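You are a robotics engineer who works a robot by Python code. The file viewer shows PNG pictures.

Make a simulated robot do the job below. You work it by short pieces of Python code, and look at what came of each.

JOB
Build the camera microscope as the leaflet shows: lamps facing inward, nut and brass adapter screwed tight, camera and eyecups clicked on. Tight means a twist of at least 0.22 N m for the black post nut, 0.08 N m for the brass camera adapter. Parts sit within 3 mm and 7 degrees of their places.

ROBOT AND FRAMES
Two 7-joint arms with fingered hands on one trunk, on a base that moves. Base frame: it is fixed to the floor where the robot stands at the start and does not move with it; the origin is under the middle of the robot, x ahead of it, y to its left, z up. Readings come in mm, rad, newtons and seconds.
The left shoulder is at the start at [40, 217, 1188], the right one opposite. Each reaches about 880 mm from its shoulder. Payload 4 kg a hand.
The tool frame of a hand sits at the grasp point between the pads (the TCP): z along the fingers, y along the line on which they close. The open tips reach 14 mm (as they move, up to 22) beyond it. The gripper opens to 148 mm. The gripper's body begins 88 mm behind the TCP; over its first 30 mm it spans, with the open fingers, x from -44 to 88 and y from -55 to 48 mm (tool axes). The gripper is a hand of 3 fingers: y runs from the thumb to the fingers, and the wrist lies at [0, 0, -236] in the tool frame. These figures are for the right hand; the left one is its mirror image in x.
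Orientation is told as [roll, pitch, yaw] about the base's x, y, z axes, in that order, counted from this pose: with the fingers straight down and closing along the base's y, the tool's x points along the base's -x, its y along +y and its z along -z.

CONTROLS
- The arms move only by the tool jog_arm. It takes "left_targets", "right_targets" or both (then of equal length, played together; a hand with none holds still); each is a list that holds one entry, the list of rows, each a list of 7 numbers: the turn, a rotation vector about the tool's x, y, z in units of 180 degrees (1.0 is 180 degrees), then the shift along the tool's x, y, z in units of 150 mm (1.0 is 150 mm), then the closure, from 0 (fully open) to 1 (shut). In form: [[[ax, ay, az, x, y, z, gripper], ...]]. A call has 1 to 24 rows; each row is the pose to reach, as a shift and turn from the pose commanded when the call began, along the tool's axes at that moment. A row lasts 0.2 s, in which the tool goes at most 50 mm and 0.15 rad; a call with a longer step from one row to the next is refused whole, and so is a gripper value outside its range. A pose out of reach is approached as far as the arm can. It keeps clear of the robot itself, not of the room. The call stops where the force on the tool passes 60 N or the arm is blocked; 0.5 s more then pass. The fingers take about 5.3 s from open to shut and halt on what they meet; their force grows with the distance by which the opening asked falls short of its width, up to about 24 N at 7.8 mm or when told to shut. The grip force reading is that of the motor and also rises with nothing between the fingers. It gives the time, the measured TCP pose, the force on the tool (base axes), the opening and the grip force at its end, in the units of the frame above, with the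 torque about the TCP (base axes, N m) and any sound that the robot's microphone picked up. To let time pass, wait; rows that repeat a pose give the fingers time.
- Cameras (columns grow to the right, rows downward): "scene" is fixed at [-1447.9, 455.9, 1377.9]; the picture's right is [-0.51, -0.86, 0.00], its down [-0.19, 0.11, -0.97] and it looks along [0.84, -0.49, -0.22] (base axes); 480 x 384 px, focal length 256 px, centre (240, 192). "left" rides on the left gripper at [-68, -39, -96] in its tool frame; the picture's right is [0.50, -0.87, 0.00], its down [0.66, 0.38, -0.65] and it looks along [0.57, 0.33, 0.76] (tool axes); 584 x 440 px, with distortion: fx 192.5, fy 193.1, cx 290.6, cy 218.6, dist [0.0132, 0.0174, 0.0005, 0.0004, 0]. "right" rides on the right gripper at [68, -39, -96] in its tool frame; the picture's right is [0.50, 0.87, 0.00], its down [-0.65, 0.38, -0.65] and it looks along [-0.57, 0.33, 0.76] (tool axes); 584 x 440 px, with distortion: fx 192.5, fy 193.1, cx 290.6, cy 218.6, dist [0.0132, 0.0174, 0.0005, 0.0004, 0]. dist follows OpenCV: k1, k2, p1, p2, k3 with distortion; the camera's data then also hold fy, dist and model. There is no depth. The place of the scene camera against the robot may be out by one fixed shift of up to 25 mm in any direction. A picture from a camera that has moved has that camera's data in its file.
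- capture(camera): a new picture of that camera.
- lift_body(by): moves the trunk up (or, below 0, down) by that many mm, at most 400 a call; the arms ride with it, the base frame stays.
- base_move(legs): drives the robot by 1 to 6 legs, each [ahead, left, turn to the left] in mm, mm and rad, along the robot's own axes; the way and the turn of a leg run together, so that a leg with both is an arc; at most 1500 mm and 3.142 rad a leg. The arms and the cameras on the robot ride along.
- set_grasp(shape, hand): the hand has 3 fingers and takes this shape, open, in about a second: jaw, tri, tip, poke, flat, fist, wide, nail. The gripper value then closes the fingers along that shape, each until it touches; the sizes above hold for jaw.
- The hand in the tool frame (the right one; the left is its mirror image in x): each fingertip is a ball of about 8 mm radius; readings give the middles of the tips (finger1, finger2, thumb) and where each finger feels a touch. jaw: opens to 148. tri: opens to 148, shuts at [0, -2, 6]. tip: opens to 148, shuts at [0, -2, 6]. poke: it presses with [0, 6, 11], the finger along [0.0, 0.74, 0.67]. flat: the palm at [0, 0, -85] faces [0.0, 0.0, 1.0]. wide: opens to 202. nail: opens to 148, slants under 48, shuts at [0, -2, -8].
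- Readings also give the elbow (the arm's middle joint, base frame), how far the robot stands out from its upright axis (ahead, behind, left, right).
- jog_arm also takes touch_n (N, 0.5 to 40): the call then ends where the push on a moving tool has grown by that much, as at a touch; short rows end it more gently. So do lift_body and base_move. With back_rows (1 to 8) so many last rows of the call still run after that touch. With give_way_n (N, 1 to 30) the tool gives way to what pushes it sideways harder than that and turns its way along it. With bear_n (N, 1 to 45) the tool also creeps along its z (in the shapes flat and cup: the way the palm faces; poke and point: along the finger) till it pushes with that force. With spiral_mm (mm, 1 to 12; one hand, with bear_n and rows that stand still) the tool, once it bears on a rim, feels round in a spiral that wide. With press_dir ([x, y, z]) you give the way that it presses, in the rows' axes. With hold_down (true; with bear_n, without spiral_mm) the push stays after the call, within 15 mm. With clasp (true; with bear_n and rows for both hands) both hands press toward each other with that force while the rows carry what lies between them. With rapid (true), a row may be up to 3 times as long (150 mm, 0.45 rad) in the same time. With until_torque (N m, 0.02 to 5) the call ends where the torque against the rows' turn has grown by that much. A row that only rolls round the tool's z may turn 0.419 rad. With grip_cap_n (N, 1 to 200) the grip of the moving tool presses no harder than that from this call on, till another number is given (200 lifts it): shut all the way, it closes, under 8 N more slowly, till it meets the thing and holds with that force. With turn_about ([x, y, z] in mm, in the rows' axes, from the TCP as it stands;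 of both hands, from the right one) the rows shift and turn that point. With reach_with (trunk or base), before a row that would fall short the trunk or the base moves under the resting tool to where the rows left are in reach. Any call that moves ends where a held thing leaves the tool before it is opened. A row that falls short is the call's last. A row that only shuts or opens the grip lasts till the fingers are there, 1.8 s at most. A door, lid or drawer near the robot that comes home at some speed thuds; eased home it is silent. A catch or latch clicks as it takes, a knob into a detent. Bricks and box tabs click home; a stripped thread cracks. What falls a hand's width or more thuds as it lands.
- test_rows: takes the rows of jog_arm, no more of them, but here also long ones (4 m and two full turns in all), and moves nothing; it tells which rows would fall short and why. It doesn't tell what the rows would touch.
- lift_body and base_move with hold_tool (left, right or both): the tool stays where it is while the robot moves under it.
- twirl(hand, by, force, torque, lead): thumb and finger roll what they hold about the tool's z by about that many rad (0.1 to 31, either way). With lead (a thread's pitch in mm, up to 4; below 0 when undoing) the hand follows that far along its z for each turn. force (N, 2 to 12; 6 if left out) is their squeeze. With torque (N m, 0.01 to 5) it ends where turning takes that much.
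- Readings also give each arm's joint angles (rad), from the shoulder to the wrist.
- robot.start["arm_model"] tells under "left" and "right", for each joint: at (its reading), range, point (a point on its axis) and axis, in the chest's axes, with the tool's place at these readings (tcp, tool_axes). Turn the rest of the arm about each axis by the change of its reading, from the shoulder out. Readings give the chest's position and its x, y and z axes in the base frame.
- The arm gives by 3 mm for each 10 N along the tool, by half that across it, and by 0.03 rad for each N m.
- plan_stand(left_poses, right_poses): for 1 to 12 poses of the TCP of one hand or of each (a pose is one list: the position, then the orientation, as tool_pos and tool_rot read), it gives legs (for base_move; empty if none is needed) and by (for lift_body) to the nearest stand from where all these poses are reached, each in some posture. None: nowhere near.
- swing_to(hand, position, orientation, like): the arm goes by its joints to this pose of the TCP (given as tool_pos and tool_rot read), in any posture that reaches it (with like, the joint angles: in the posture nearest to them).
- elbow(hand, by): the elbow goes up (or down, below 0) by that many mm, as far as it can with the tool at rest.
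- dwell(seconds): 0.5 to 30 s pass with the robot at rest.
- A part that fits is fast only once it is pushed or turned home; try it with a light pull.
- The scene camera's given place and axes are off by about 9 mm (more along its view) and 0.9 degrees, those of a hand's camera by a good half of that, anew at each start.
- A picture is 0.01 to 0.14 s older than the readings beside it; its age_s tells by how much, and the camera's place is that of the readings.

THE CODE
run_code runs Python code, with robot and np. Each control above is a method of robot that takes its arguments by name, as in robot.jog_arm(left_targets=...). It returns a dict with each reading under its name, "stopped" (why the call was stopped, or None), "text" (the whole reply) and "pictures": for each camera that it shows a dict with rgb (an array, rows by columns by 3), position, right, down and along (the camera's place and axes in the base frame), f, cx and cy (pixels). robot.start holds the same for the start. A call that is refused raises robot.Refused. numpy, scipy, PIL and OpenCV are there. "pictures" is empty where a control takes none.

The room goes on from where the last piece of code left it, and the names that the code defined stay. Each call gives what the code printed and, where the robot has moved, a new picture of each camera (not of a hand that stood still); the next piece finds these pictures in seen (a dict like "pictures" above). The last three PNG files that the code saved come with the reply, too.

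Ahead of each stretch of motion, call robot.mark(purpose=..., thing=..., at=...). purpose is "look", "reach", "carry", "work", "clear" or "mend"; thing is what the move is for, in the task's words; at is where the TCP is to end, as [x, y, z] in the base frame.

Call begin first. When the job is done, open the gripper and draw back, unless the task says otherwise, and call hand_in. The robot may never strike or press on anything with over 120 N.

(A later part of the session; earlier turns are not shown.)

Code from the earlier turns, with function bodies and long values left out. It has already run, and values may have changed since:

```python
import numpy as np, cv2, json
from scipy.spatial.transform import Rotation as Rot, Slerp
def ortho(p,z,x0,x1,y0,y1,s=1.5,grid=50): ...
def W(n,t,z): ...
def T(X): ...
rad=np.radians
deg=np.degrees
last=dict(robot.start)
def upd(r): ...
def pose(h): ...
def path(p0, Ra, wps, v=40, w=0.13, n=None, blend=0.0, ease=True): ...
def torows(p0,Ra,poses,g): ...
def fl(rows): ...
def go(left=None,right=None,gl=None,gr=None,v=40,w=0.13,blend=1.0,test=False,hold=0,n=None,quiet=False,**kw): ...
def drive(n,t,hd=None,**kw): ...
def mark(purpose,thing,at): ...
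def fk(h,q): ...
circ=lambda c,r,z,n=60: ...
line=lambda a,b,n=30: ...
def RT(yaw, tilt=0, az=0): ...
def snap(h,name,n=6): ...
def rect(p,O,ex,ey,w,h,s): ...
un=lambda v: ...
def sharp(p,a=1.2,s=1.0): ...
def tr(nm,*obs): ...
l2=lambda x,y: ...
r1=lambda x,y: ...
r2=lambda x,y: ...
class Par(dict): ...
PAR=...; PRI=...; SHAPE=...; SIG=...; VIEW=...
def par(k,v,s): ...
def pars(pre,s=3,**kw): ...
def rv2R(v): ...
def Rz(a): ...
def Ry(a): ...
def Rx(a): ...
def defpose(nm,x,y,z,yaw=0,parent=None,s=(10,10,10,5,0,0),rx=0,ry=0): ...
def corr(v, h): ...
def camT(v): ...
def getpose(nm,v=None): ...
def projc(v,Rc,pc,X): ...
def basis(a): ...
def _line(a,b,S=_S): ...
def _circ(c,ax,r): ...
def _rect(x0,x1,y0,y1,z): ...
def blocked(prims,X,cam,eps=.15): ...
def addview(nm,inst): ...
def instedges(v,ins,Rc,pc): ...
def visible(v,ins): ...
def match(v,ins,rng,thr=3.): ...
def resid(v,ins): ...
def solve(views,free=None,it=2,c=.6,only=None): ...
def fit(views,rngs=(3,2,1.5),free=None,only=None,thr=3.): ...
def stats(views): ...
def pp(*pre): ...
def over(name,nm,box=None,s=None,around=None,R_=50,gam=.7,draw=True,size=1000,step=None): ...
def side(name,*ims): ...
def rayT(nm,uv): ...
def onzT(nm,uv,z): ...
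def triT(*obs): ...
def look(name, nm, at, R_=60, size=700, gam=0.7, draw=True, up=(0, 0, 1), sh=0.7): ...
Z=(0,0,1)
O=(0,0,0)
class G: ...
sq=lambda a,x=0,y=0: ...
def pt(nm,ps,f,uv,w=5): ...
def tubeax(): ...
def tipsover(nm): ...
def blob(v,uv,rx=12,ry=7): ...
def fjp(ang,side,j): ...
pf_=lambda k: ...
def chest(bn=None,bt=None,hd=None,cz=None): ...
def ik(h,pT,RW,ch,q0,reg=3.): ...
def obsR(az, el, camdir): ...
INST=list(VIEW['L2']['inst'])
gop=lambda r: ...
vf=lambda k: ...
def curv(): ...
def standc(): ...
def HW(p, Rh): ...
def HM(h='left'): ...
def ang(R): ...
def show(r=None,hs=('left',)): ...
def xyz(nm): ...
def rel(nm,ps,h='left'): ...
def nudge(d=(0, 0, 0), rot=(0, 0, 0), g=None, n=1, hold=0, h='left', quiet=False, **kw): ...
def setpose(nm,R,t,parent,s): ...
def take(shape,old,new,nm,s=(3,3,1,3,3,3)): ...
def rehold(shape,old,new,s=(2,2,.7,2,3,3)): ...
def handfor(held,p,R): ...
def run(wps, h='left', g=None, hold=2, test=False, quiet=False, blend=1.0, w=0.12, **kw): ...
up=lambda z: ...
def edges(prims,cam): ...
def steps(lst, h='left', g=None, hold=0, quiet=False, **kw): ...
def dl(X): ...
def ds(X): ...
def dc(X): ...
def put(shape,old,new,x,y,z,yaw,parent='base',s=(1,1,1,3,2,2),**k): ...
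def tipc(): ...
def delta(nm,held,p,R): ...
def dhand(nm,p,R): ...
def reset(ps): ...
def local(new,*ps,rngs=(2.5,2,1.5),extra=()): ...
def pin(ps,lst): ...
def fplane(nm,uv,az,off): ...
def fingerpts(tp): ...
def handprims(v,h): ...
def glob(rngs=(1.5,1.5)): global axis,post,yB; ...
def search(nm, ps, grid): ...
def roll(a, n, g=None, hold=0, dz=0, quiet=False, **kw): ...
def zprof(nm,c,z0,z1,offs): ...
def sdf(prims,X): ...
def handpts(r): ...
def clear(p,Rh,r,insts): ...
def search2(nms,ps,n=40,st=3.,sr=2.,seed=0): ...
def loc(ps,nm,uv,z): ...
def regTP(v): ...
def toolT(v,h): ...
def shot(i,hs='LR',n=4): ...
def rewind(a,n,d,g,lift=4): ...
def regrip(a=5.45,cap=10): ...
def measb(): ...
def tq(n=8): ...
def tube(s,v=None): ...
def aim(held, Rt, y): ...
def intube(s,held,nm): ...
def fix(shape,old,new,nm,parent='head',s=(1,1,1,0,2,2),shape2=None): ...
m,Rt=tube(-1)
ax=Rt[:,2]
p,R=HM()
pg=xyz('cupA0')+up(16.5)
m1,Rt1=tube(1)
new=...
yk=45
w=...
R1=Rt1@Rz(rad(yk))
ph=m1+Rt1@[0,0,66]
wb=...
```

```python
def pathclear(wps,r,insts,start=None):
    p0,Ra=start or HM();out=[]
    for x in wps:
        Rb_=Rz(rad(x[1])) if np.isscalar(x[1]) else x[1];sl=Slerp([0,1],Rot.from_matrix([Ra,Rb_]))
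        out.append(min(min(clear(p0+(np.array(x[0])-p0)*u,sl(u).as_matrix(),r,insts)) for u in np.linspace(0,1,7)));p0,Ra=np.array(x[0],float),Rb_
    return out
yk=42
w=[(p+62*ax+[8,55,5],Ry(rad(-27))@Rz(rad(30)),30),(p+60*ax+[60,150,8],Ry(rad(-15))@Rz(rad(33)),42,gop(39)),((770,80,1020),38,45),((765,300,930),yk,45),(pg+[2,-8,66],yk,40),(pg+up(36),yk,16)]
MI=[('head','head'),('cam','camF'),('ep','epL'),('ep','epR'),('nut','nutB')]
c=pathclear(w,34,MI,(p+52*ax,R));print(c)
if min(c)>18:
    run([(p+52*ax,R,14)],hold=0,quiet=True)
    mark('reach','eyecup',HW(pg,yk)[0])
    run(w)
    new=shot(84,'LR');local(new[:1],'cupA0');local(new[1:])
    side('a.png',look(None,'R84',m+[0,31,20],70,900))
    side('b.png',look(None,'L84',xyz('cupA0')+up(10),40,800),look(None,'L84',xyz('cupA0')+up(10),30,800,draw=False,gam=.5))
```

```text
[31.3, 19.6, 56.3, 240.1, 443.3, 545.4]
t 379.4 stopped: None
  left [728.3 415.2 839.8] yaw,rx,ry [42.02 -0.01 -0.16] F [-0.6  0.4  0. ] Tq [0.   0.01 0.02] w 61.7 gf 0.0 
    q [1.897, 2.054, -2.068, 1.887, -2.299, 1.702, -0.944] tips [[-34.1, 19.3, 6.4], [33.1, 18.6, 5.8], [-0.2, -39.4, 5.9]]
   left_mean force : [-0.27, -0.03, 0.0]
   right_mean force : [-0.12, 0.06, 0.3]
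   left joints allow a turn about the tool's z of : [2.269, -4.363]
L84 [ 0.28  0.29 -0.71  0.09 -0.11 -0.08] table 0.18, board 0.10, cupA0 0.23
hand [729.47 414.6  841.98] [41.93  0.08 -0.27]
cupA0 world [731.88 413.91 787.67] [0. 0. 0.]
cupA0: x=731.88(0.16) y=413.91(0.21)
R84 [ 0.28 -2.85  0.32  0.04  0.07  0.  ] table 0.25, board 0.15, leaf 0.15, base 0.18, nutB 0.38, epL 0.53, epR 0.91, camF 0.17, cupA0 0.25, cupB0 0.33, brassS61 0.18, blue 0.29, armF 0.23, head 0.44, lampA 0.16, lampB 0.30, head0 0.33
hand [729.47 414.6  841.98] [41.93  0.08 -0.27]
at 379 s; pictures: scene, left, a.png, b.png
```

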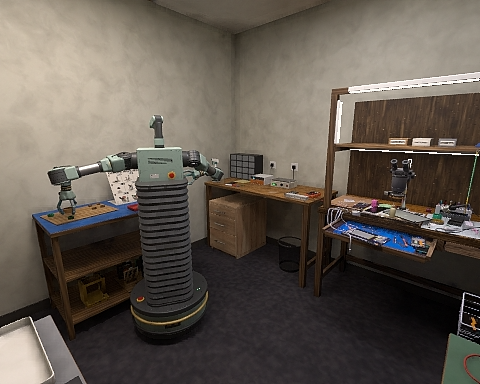

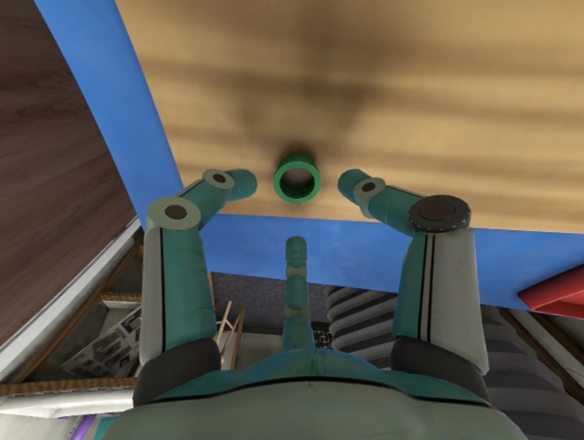

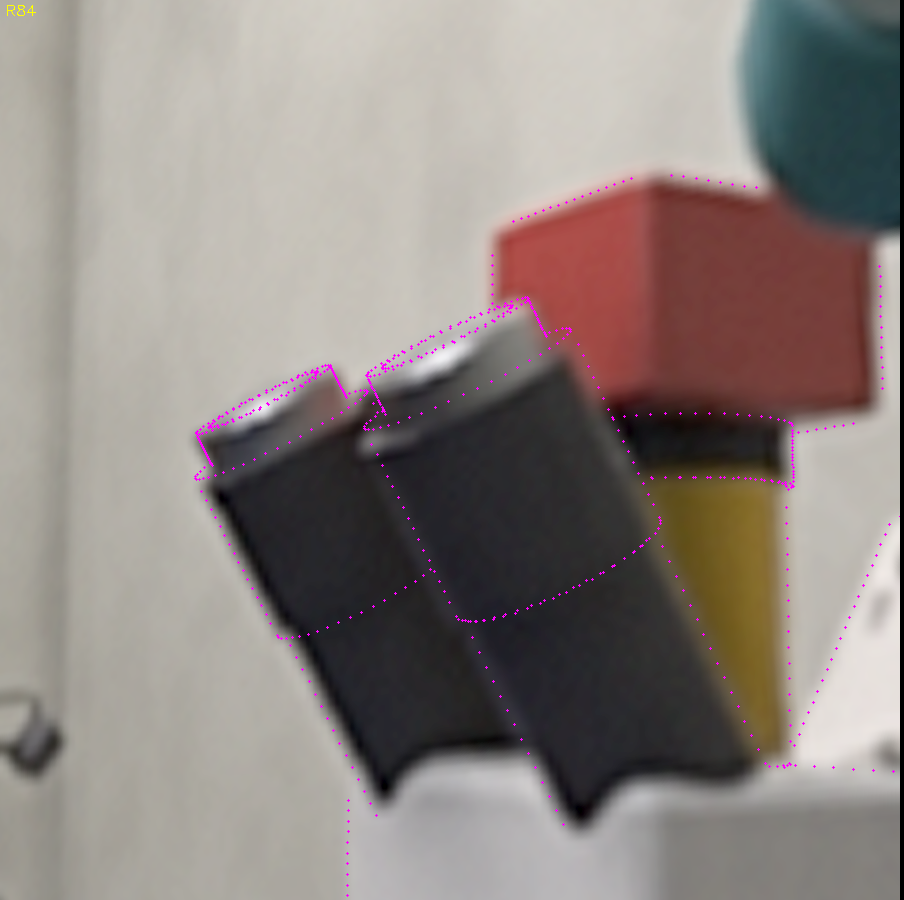

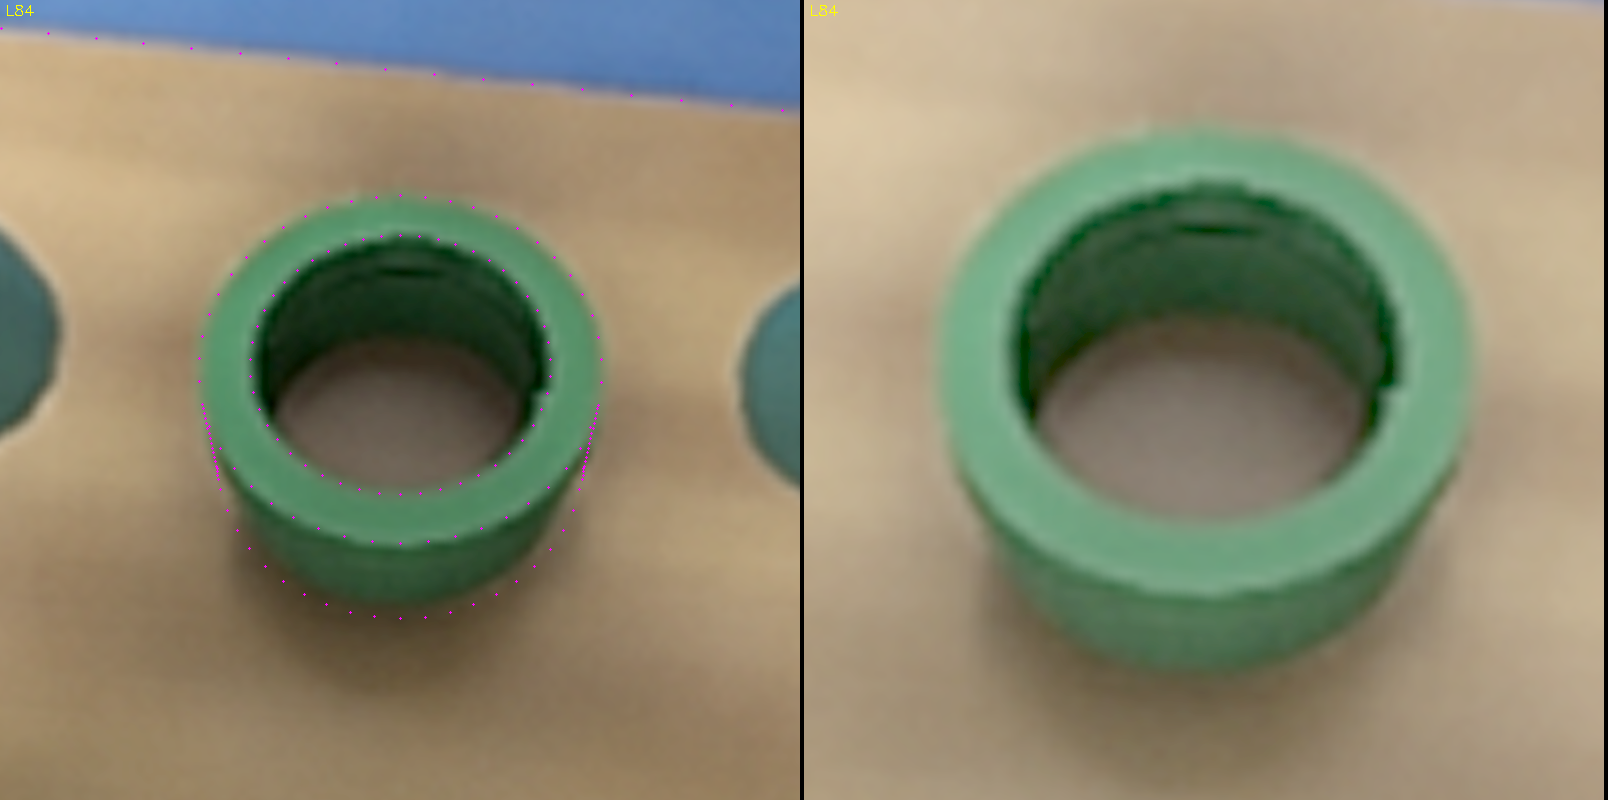

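```python
c=xyz('cupA0')+up(9)
side('a.png',look(None,'L50',c,30,600,gam=.5),look(None,'L29',c,30,600,gam=.5),look(None,'L77',c,30,600,gam=.5))
side('b.png',look(None,'R84',c,30,600,gam=.5),look(None,'L24',c,30,600,gam=.5),look(None,'L42',xyz('cupB0')+up(9),30,600,gam=.5))
```

```text
at 379 s; pictures: a.png, b.png
```

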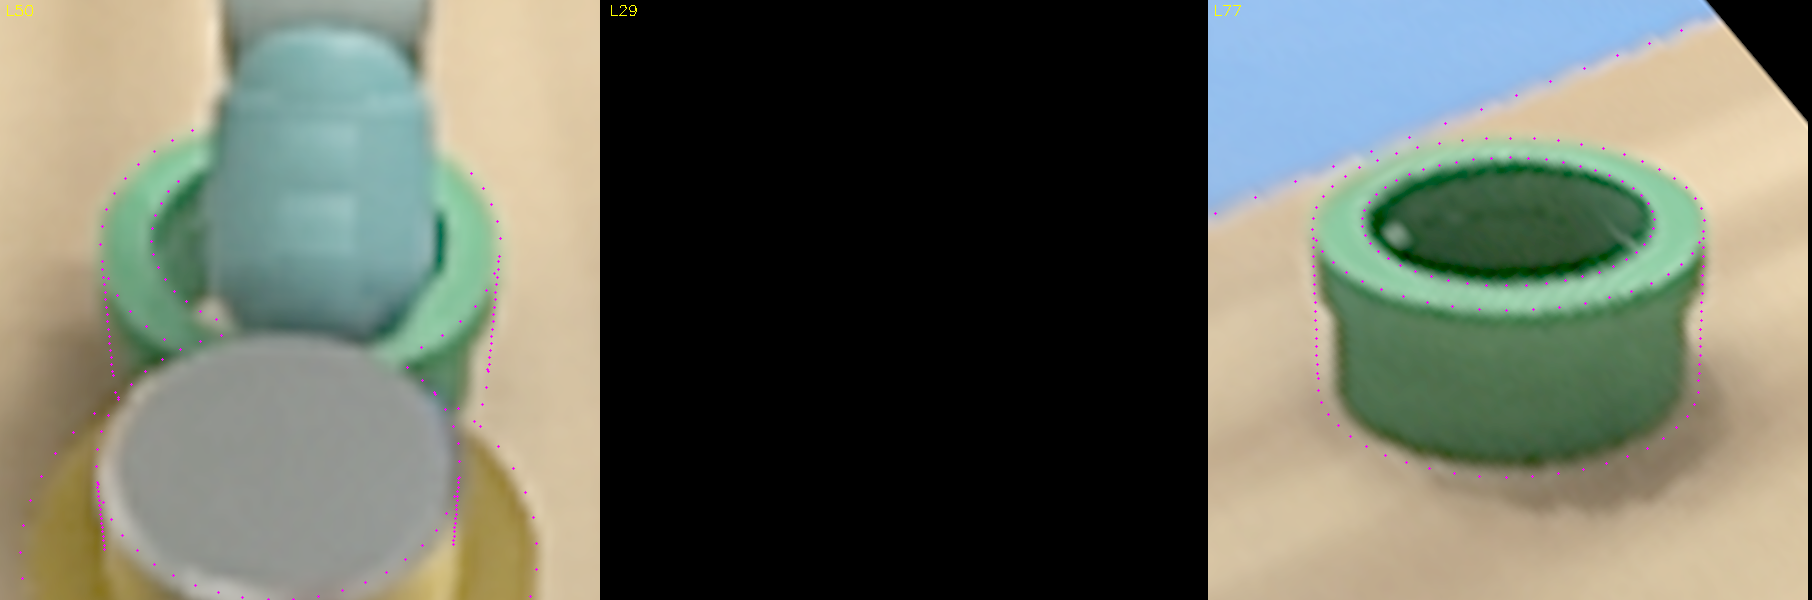

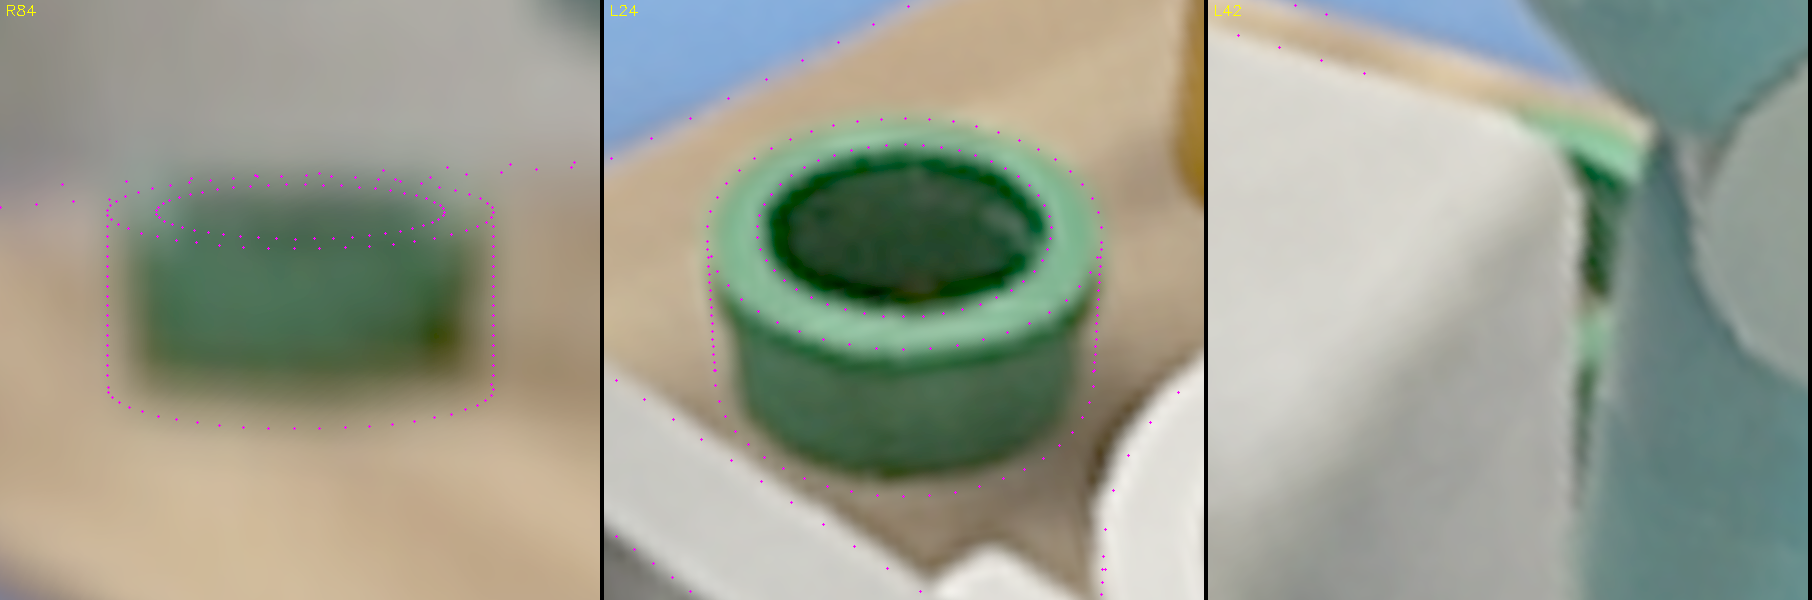

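```python
for k,v_,s_ in (('cup.rb',17.3,1.),('cup.z1',13.,1.5)): PAR[k]=PRI[k]=v_;SIG[k]=s_
SHAPE['cup']=lambda:[('cyl',O,Z,PAR['cup.r'],PAR['cup.z1'],PAR['cup.h']),('cyl',O,Z,PAR['cup.rb'],0,PAR['cup.z1']),('circ',(0,0,PAR['cup.h']),Z,PAR['cup.ri'])]
vs=['L84','L77','L76','L24','L50','L49']
for n_ in vs: VIEW[n_]['M']={}
fit(vs,(2,1.5,1.5),free=lambda k:k.startswith(('cup.','cupA0:')) or any(k.startswith(VIEW[n_]['key']['left']) for n_ in vs));pp('cup.');pp('cupA0:')
pg=xyz('cupA0')+up(16.5)+Rz(rad(yk))@[0,-.5,0]
d,ro=dhand('L84',pg,yk);print(d,ro)
steps([(d*[1,1,.3],ro,2),(d+up(4),ro,2),(d,ro,2)],hold=1,quiet=True)
new=shot(85,'L');local(new,'cupA0');print(dhand('L85',pg,yk),T(last['left_ft_force']))
side('a.png',look(None,'L85',xyz('cupA0')+up(10),55,900))
```

```text
cup. r=19.41(0.03) ri=14.41(0.03) h=18.13(0.04) rb=17.96(0.04) z1=11.67(0.21)
cupA0: x=732.01(0.06) y=413.87(0.06)
[  2.688  -1.049 -37.984] [-0.068  0.267  0.057]
L85 [ 1.08 -0.69  0.8  -0.02 -0.04 -0.07] table 0.13, board 0.10, cupA0 0.13
hand [731.97 413.14 804.41] [41.95 -0.13  0.17]
cupA0 world [731.65 414.14 787.67] [0. 0. 0.]
cupA0: x=731.65(0.16) y=414.14(0.19)
(array([ 0.377,  0.361, -0.236]), array([ 0.132, -0.166,  0.055])) [0.758 0.073 0.7  ]
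at 381 s; pictures: scene, left, a.png
```

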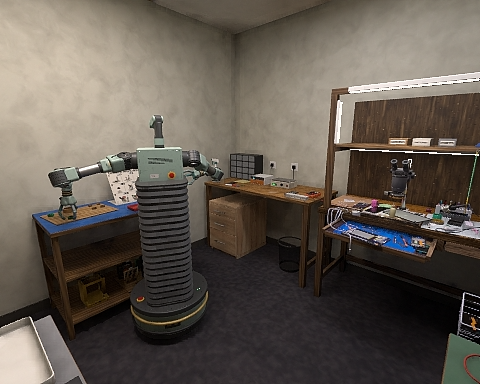

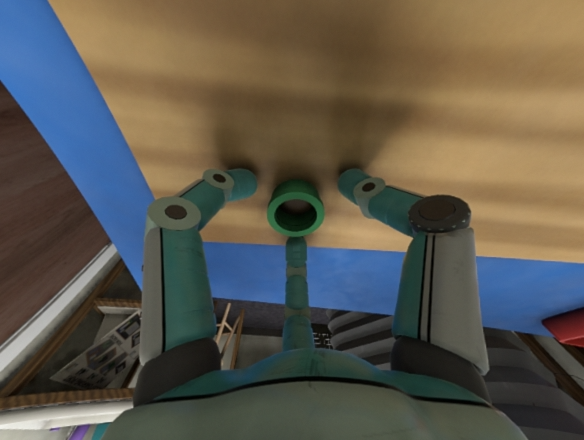

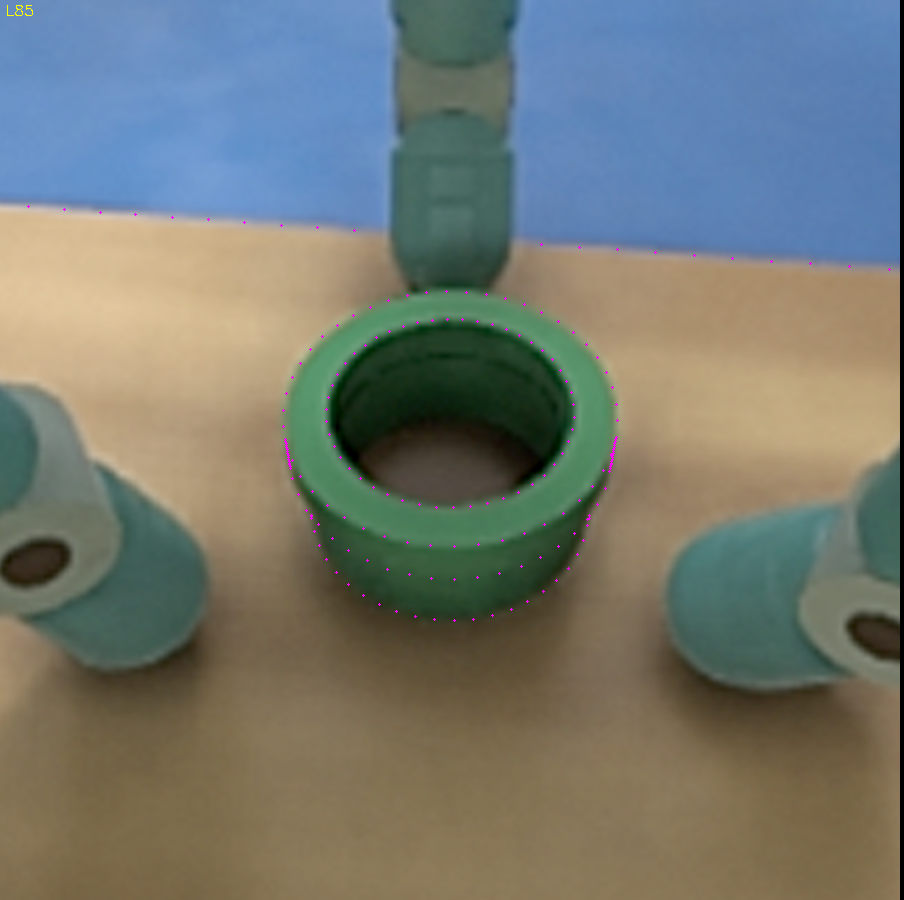

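```python
nudge(g=1,n=1,hold=3,grip_cap_n=10)
new=shot(86,'L');take('cup','cupA0','cupAh','L86',s=(3,3,1,0,3,3));VIEW['L86']['inst']=list(INST);local(new,'cupAh')
side('a.png',look(None,'L86',xyz('cupA0')+up(10),55,900))
```

```text
t 383.2 stopped: None
  left [731.7 414.1 804.4] yaw,rx,ry [42.02 -0.11  0.21] F [0.4 0.2 0.1] Tq [0. 0. 0.] w 33.5 gf 9.9 
    q [1.974, 2.033, -2.234, 1.829, -2.293, 1.59, -0.899] tips [[-19.5, 11.2, 4.8], [21.2, 11.8, 5.6], [-0.5, -22.2, 5.1]]
   left_mean force : [0.11, 0.39, 0.6]
   left_touch : [[-14.3, 9.4, 3.9], [16.1, 8.6, 4.5], [0.5, -18.2, 3.8]]
   right_mean force : [-0.01, 0.03, 0.05]
   left joints allow a turn about the tool's z of : [2.269, -4.363]
L86 [ 0.58 -0.27  0.23 -0.01 -0.02 -0.09] table 0.22, board 0.11, cupAh 0.71
hand [731.43 413.47 803.54] [41.93 -0.12  0.19]
cupAh world [733.39 414.99 788.13] [-0.1   3.84  2.11]
cupAh: x=2.53(0.51) y=-0.18(0.41) z=-15.40(0.53) rx=4.24(1.24) ry=-1.22(0.81)
at 383 s; pictures: scene, left, a.png
```

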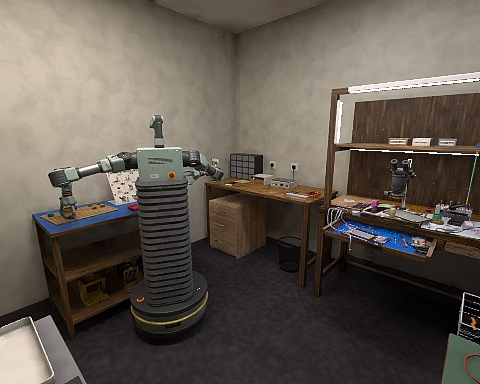

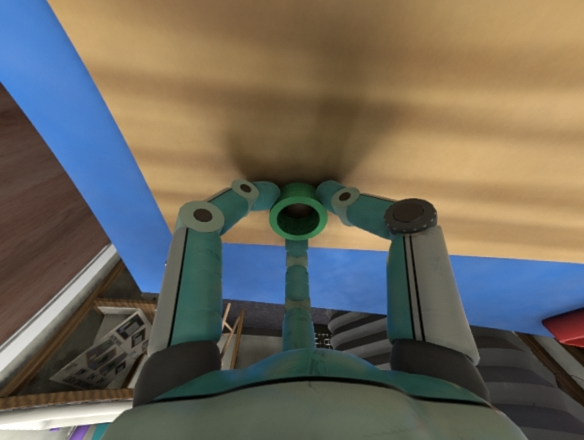

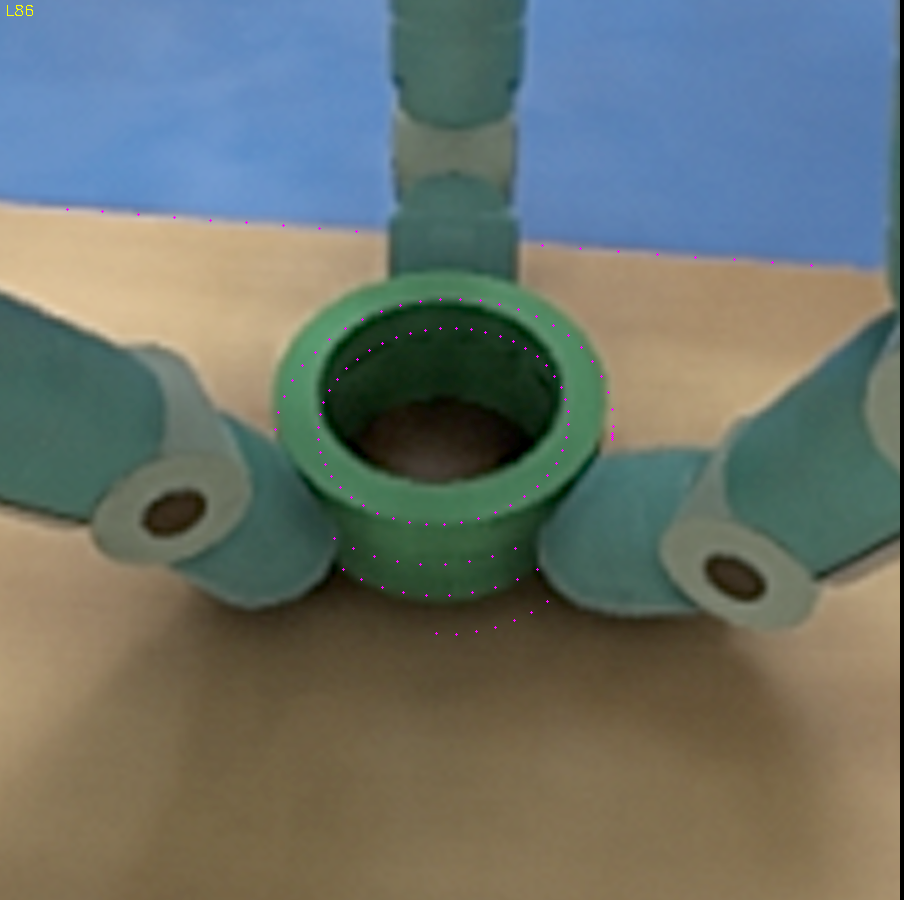

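```python
defpose('cupAh',-1,0,-14.5,-42,'left',(2,2,2.5,0,5,5))
search2(['L86'],'cupAh',30,2.5,3);local(['L86'],'cupAh')
side('a.png',look(None,'L86',xyz('cupA0')+up(10),45,900))
```

```text
scores [427, 427, 427, 427, 426, 426, 426, 426, 426, 426, 426, 426]
L86 [ 0.57 -0.26  0.22 -0.01 -0.02 -0.09] table 0.22, board 0.11, cupAh 0.09
hand [731.43 413.47 803.53] [41.93 -0.12  0.19]
cupAh world [730.18 412.51 789.36] [-0.07 -0.09 -0.03]
cupAh: x=-1.51(0.31) y=0.11(0.19) z=-14.18(0.30) rx=-0.12(0.40) ry=-0.18(0.37)
at 383 s; pictures: a.png
```

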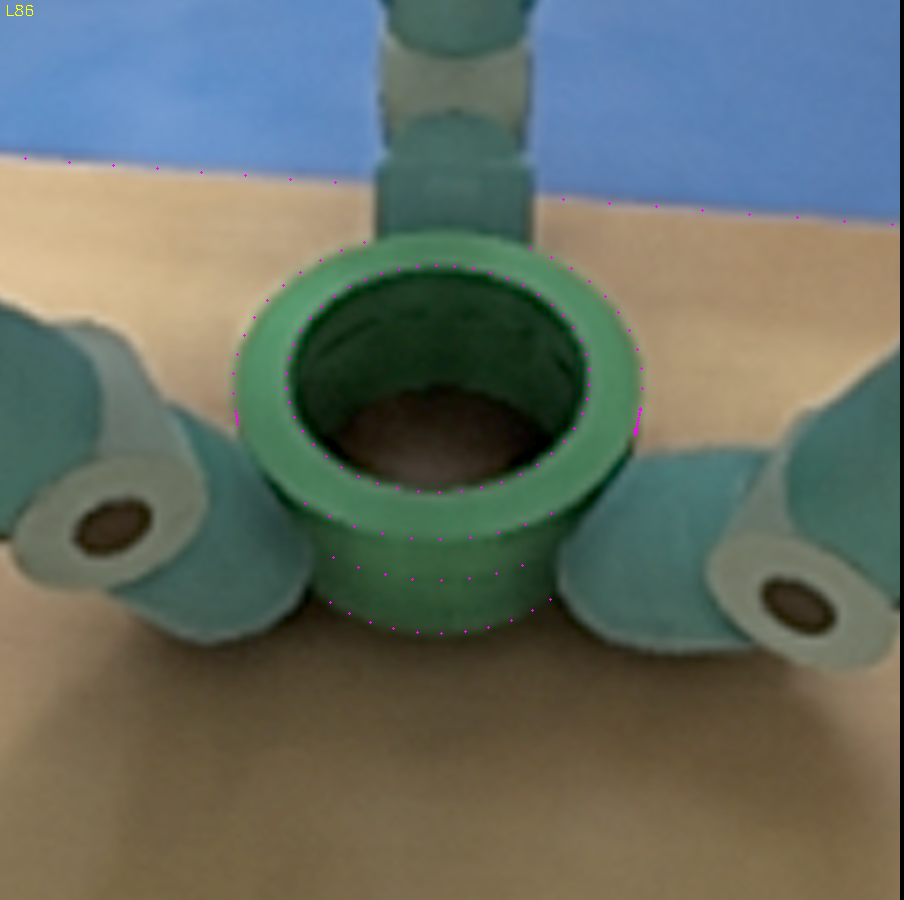

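```python
m,Rt=tube(1);ax=Rt[:,2];Re=aim('cupAh',Rt,yk)
ph,Rh=handfor('cupAh',m+49*ax,Re);p,R=HM();print(ph)
w=[(p+up(35),R,16),((770,280,930),yk,42),((765,60,1030),yk,45),(ph+22*ax+[50,95,0],Ry(rad(-17))@Rz(rad(yk)),45),(ph+22*ax+[2,8,0],Rh,28),(ph,Rh,11)]
print(pathclear(w,26,MI))
if run(w,test=True):
    mark('carry','eyecup',HW(*handfor('cupAh',m+30*ax,Re))[0])
    run(w)
    rehold('cup','cupAh','cupAh2',s=(1,1,.7,0,2,2))
    for s,nm in((1,'epL'),(-1,'epR')):
        o=np.array([PAR['head.tx'],s*PAR['head.ty'],PAR['head.tz']])-22.3*tubeax();defpose(nm,*o,0,'head',(.6,.6,.6,0,1,1),0,-30.5)
    new=shot(87,'LR');local(new,'cupAh2','head','epL','epR');intube(1,'cupAh2','L87');intube(1,'epL','L87');intube(-1,'epR','L87')
    side('a.png',look(None,'R87',m+40*ax,50,800,up=ax),look(None,'L87',m+40*ax,50,800,up=ax))
```

```text
[ 637.998 -205.638 1058.768]
[553.1, 427.3, 228.7, 69.3, 29.8, 16.8]
25 rows: every row is in reach
t 389.8 stopped: None
  left [ 638.5 -205.7 1055.6] yaw,rx,ry [ 42.04   0.02 -29.36] F [ 0.9  0.1 -0.8] Tq [-0.01  0.03  0.  ] w 33.6 gf 10.2 
    q [2.03, 0.133, -1.745, 2.145, -2.231, 2.021, 0.974] tips [[-18.9, 9.8, 5.1], [21.0, 12.6, 5.2], [-0.5, -22.2, 5.1]]
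   left_mean force : [0.05, 0.09, -0.42]
   left_touch : [[-15.0, 8.0, 5.2], [16.7, 9.4, 5.0], [0.9, -18.3, 3.8]]
   right_mean force : [0.2, -0.07, 0.12]
   left joints allow a turn about the tool's z of : [4.189, -2.443]
L87 [-0.46  0.58  0.25 -0.08  0.04  0.13] table 0.36, board 0.39, leaf 0.32, base 0.22, nutB 0.19, camF 0.18, brassS61 0.27, blue 0.81, armF 0.30, lampB 0.20, epL 0.37, epR 0.16, cupAh2 0.19, head 0.38
R87 [ 0.24 -0.71  1.16  0.03 -0.03 -0.05] table 0.24, board 0.15, leaf 0.16, base 0.17, nutB 0.38, camF 0.16, cupB0 0.26, brassS61 0.18, blue 0.33, armF 0.29, lampA 0.23, lampB 0.29, head0 0.27, epL 0.50, epR 0.47, cupAh2 0.22, head 0.43
hand [ 638.48 -205.94 1057.38] [ 42.19   0.02 -29.32]
cupAh2 world [ 644.85 -207.23 1044.4 ] [  0.06  -0.47 -29.43]
cupAh2: x=-1.46(0.23) y=-0.42(0.13) z=-14.43(0.19) rx=-0.42(0.39) ry=0.23(0.40)
head world [ 701.13 -237.25  874.43] [-0.1   0.14  0.33]
head: x=-0.38(0.19) y=1.87(0.17) z=74.82(0.11) yaw=0.72(0.12) rx=0.14(0.06) ry=0.33(0.07)
epL world [ 679.44 -206.43  983.52] [ -0.13  -0.47 -30.46]
epL: x=-22.38(0.32) y=31.06(0.27) z=108.89(0.27) rx=-0.55(0.43) ry=-30.80(0.38)
epR world [ 679.01 -268.55  983.32] [ -0.14   0.86 -30.25]
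epR: x=-22.71(0.35) y=-31.06(0.47) z=108.83(0.32) rx=0.78(0.67) ry=-30.58(0.60)
in tube frame [ 0.27 -0.61 47.23] axis deg [0.24 0.52]
in tube frame [  0.19   0.1  -22.8 ] axis deg [-0.8   0.52]
in tube frame [ -0.13  -0.11 -22.68] axis deg [-0.58 -0.74]
at 390 s; pictures: scene, left, a.png
```

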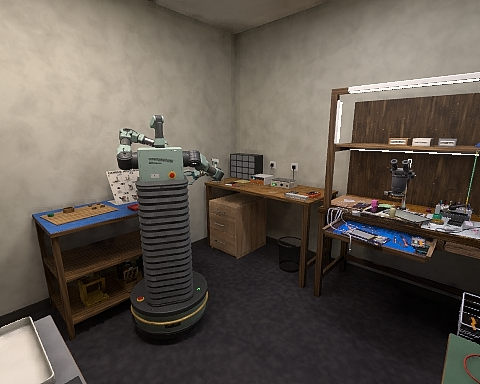

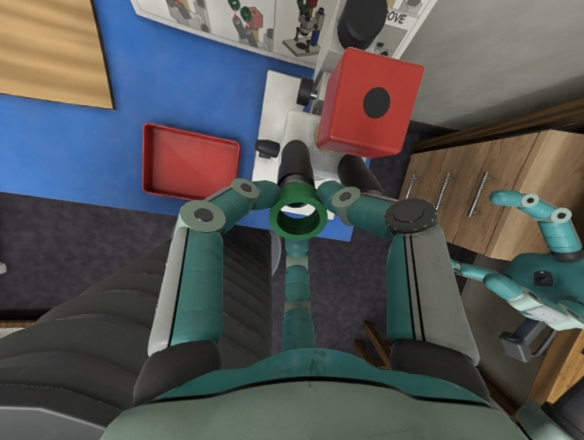

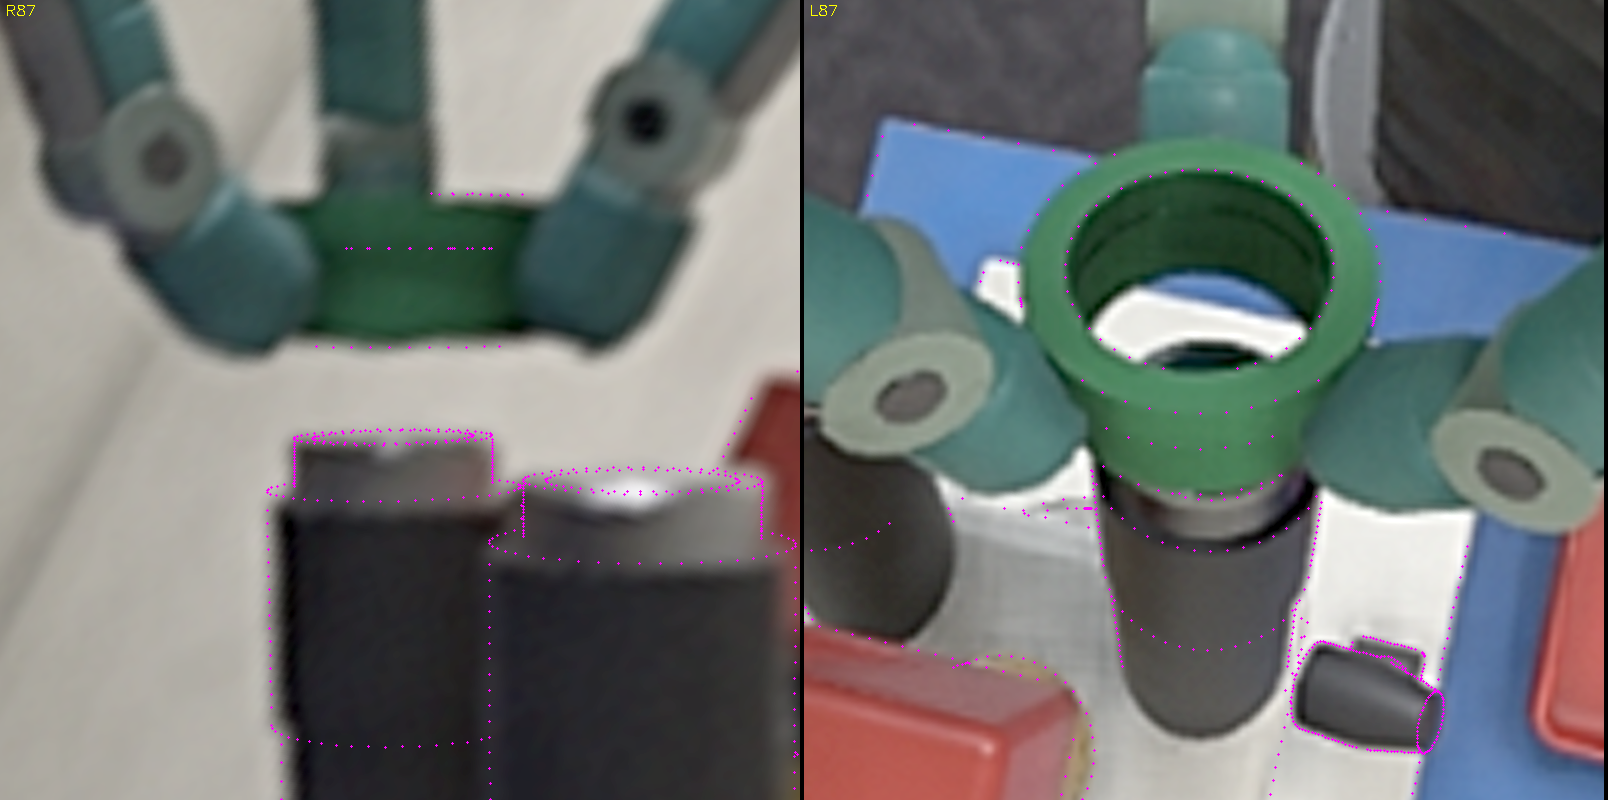

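```python
def onep(e,held,nm):
    Re_,te=getpose(e);R,t=getpose(held,VIEW[nm]);print('in eyepiece frame',(Re_.T@(t-te)).round(2),'axis deg',deg((Re_.T@R)[:2,2]).round(2))
Rt,te=getpose('epL');ax=Rt[:,2];Re=aim('cupAh2',Rt,yk);onep('epL','cupAh2','L87')
d,ro=delta('L87','cupAh2',te+60.8*ax,Re);print(d,ro)
steps([(d,ro,2)],hold=2,quiet=True)
new=shot(88,'LR');local(new,'cupAh2','head','epL');onep('epL','cupAh2','L88')
side('a.png',look(None,'R88',te+58*ax,40,800,up=ax),look(None,'L88',te+58*ax,40,800,up=ax))
```

```text
in eyepiece frame [ 1.05 -1.35 70.01] axis deg [1.04 0.  ]
[ 3.541  1.275 -8.592] [ 0.097 -1.037 -0.167]
L88 [-0.57  0.67 -0.35 -0.12  0.05  0.18] table 0.33, board 0.43, leaf 0.25, base 0.21, nutB 0.19, epR 0.20, camF 0.20, brassS61 0.22, blue 0.97, armF 0.31, lampB 0.17, epL 0.18, cupAh2 0.14, head 0.24
R88 [ 0.28 -0.66  1.15  0.02 -0.03 -0.05] table 0.23, board 0.14, leaf 0.15, base 0.17, nutB 0.39, epR 0.50, camF 0.17, cupB0 0.27, brassS61 0.19, blue 0.30, armF 0.29, lampA 0.22, lampB 0.30, head0 0.25, epL 0.63, cupAh2 0.50, head 0.43
hand [ 642.88 -205.62 1049.11] [ 42.34   0.26 -30.6 ]
cupAh2 world [ 649.03 -207.44 1036.43] [  0.11  -0.63 -29.71]
cupAh2: x=-2.13(0.18) y=-0.61(0.13) z=-14.04(0.17) rx=-0.02(0.41) ry=1.23(0.34)
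head world [ 701.2  -237.2   874.43] [-0.01  0.16  0.29]
head: x=-0.32(0.18) y=1.93(0.16) z=74.82(0.10) yaw=0.81(0.09) rx=0.15(0.06) ry=0.29(0.07)
epL world [ 679.24 -206.32  983.29] [ -0.05  -0.42 -29.69]
epL: x=-22.52(0.33) y=31.17(0.26) z=108.66(0.30) rx=-0.56(0.39) ry=-29.98(0.39)
in eyepiece frame [ 0.08 -1.55 61.12] axis deg [-0.01  0.2 ]
at 391 s; pictures: scene, left, a.png
```

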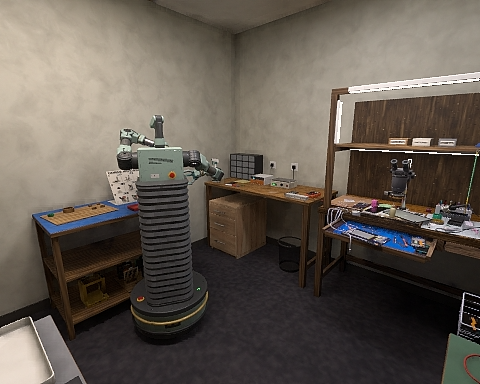

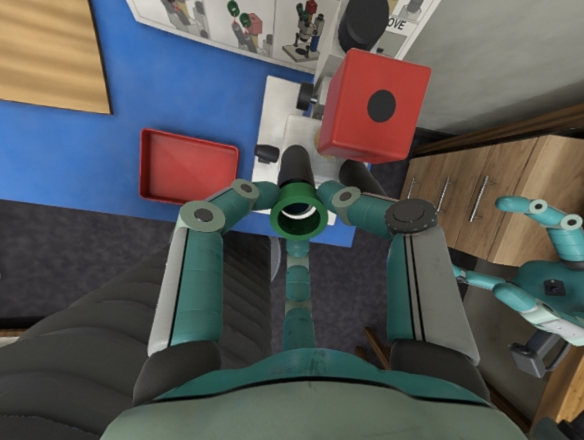

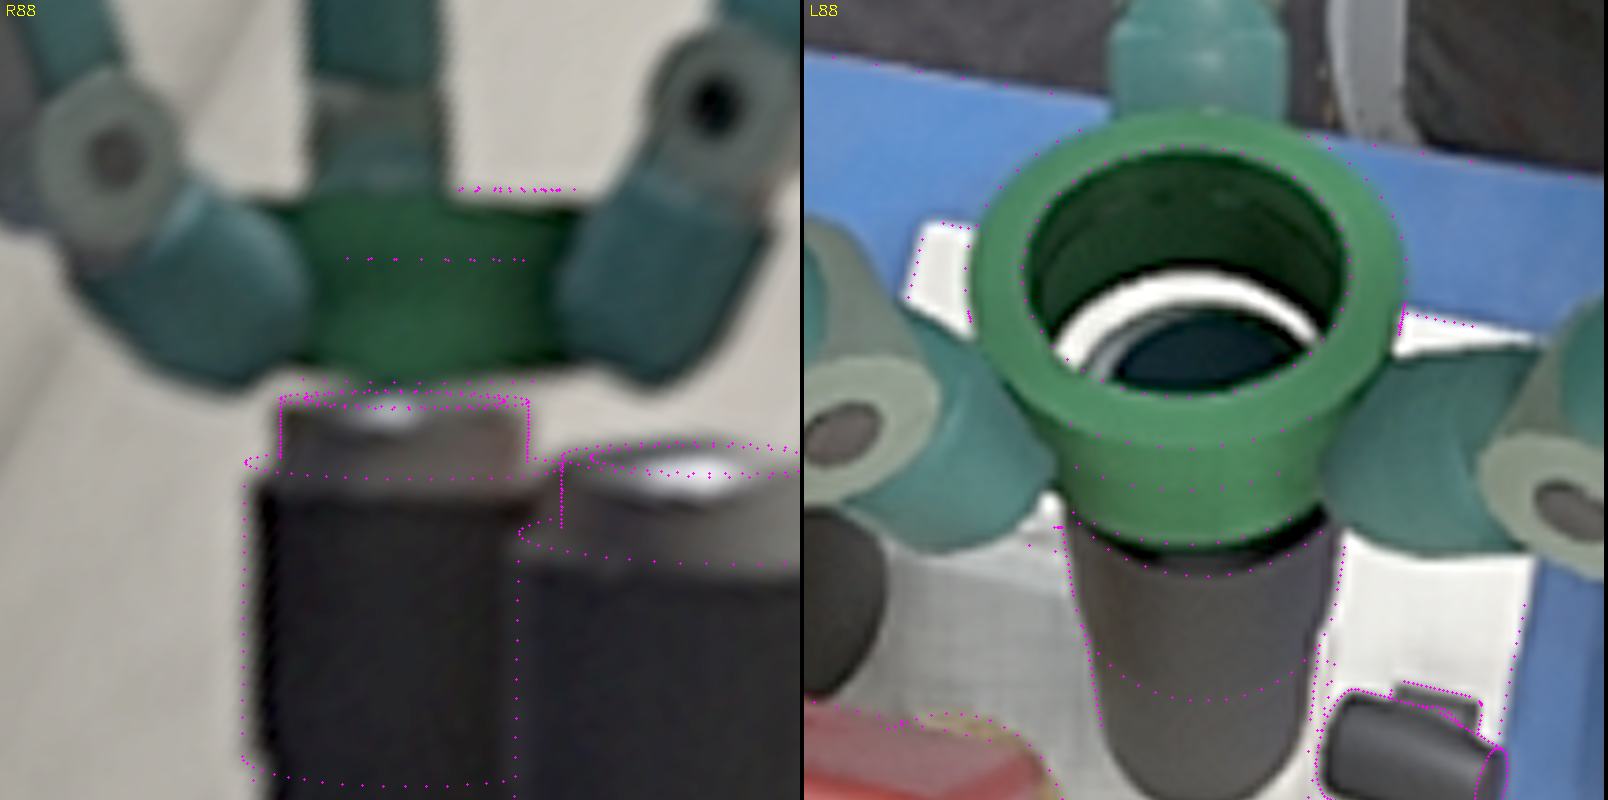

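```python
Rt,te=getpose('epL');ax=Rt[:,2];Re=aim('cupAh2',Rt,yk)
d,ro=delta('L88','cupAh2',te+59.7*ax,Re);print(d,ro)
mark('work','eyecup',HW(*handfor('cupAh2',te+50.5*ax,Re))[0])
r=steps([(d,ro,2),(d-10.5*ax,ro,6)],hold=2,touch_n=4)
rehold('cup','cupAh2','cupAh3',s=(1,1,.7,0,2,2));new=shot(89,'LR');local(new,'cupAh3','head','epL');onep('epL','cupAh3','L89')
side('a.png',look(None,'R89',te+58*ax,40,800,up=ax),look(None,'L89',te+58*ax,40,800,up=ax))
```

```text
[ 0.642  1.489 -1.27 ] [ 0.278  0.013 -0.088]
t 392.9 stopped: None
  left [ 649.6 -203.8 1039.7] yaw,rx,ry [ 42.01   0.15 -30.46] F [-1.9 -0.8  1.2] Tq [-0.01 -0.01 -0.03] w 34.1 gf 9.8 
    q [2.004, 0.136, -1.792, 2.157, -2.281, 2.004, 0.997] tips [[-18.3, 11.2, 5.6], [20.3, 10.3, 5.0], [-0.5, -22.2, 5.1]]
   left_mean force : [-0.99, -1.85, 1.66]
   left_touch : [[-13.9, 8.4, 5.1], [16.7, 7.6, 3.7], [0.1, -18.5, 4.2]]
   right_mean force : [-0.03, -0.28, -0.12]
   left joints allow a turn about the tool's z of : [4.189, -2.443]
   heard : snap
L89 [-1.51  0.39  1.03 -0.1  -0.04  0.07] table 0.31, board 0.44, leaf 0.28, base 0.21, nutB 0.19, epR 0.34, camF 0.20, brassS61 0.22, blue 0.47, armF 0.35, lampB 0.17, epL 0.33, cupAh3 0.09, head 0.28
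R89 [ 0.24 -0.66  1.15  0.03 -0.03 -0.05] table 0.24, board 0.13, leaf 0.16, base 0.17, nutB 0.38, epR 0.44, camF 0.19, cupB0 0.26, brassS61 0.16, blue 0.29, armF 0.30, lampA 0.23, lampB 0.28, head0 0.27, epL 0.12, cupAh3 0.36, head 0.43
hand [ 648.41 -203.97 1040.07] [ 42.11   0.1  -30.5 ]
cupAh3 world [ 654.17 -205.55 1027.68] [ -0.19  -1.05 -29.44]
cupAh3: x=-2.06(0.19) y=-0.29(0.14) z=-13.59(0.18) rx=-0.12(0.39) ry=1.52(0.32)
head world [ 701.19 -237.3   874.46] [-0.16  0.11  0.34]
head: x=-0.32(0.17) y=1.82(0.16) z=74.85(0.10) yaw=0.65(0.09) rx=0.11(0.06) ry=0.34(0.07)
epL world [ 679.47 -206.12  983.7 ] [ -0.19  -0.46 -30.16]
epL: x=-22.46(0.38) y=31.34(0.35) z=109.04(0.50) rx=-0.48(0.82) ry=-30.51(0.69)
in eyepiece frame [ 0.22  0.18 50.75] axis deg [0.72 0.56]
at 393 s; pictures: scene, left, a.png
```

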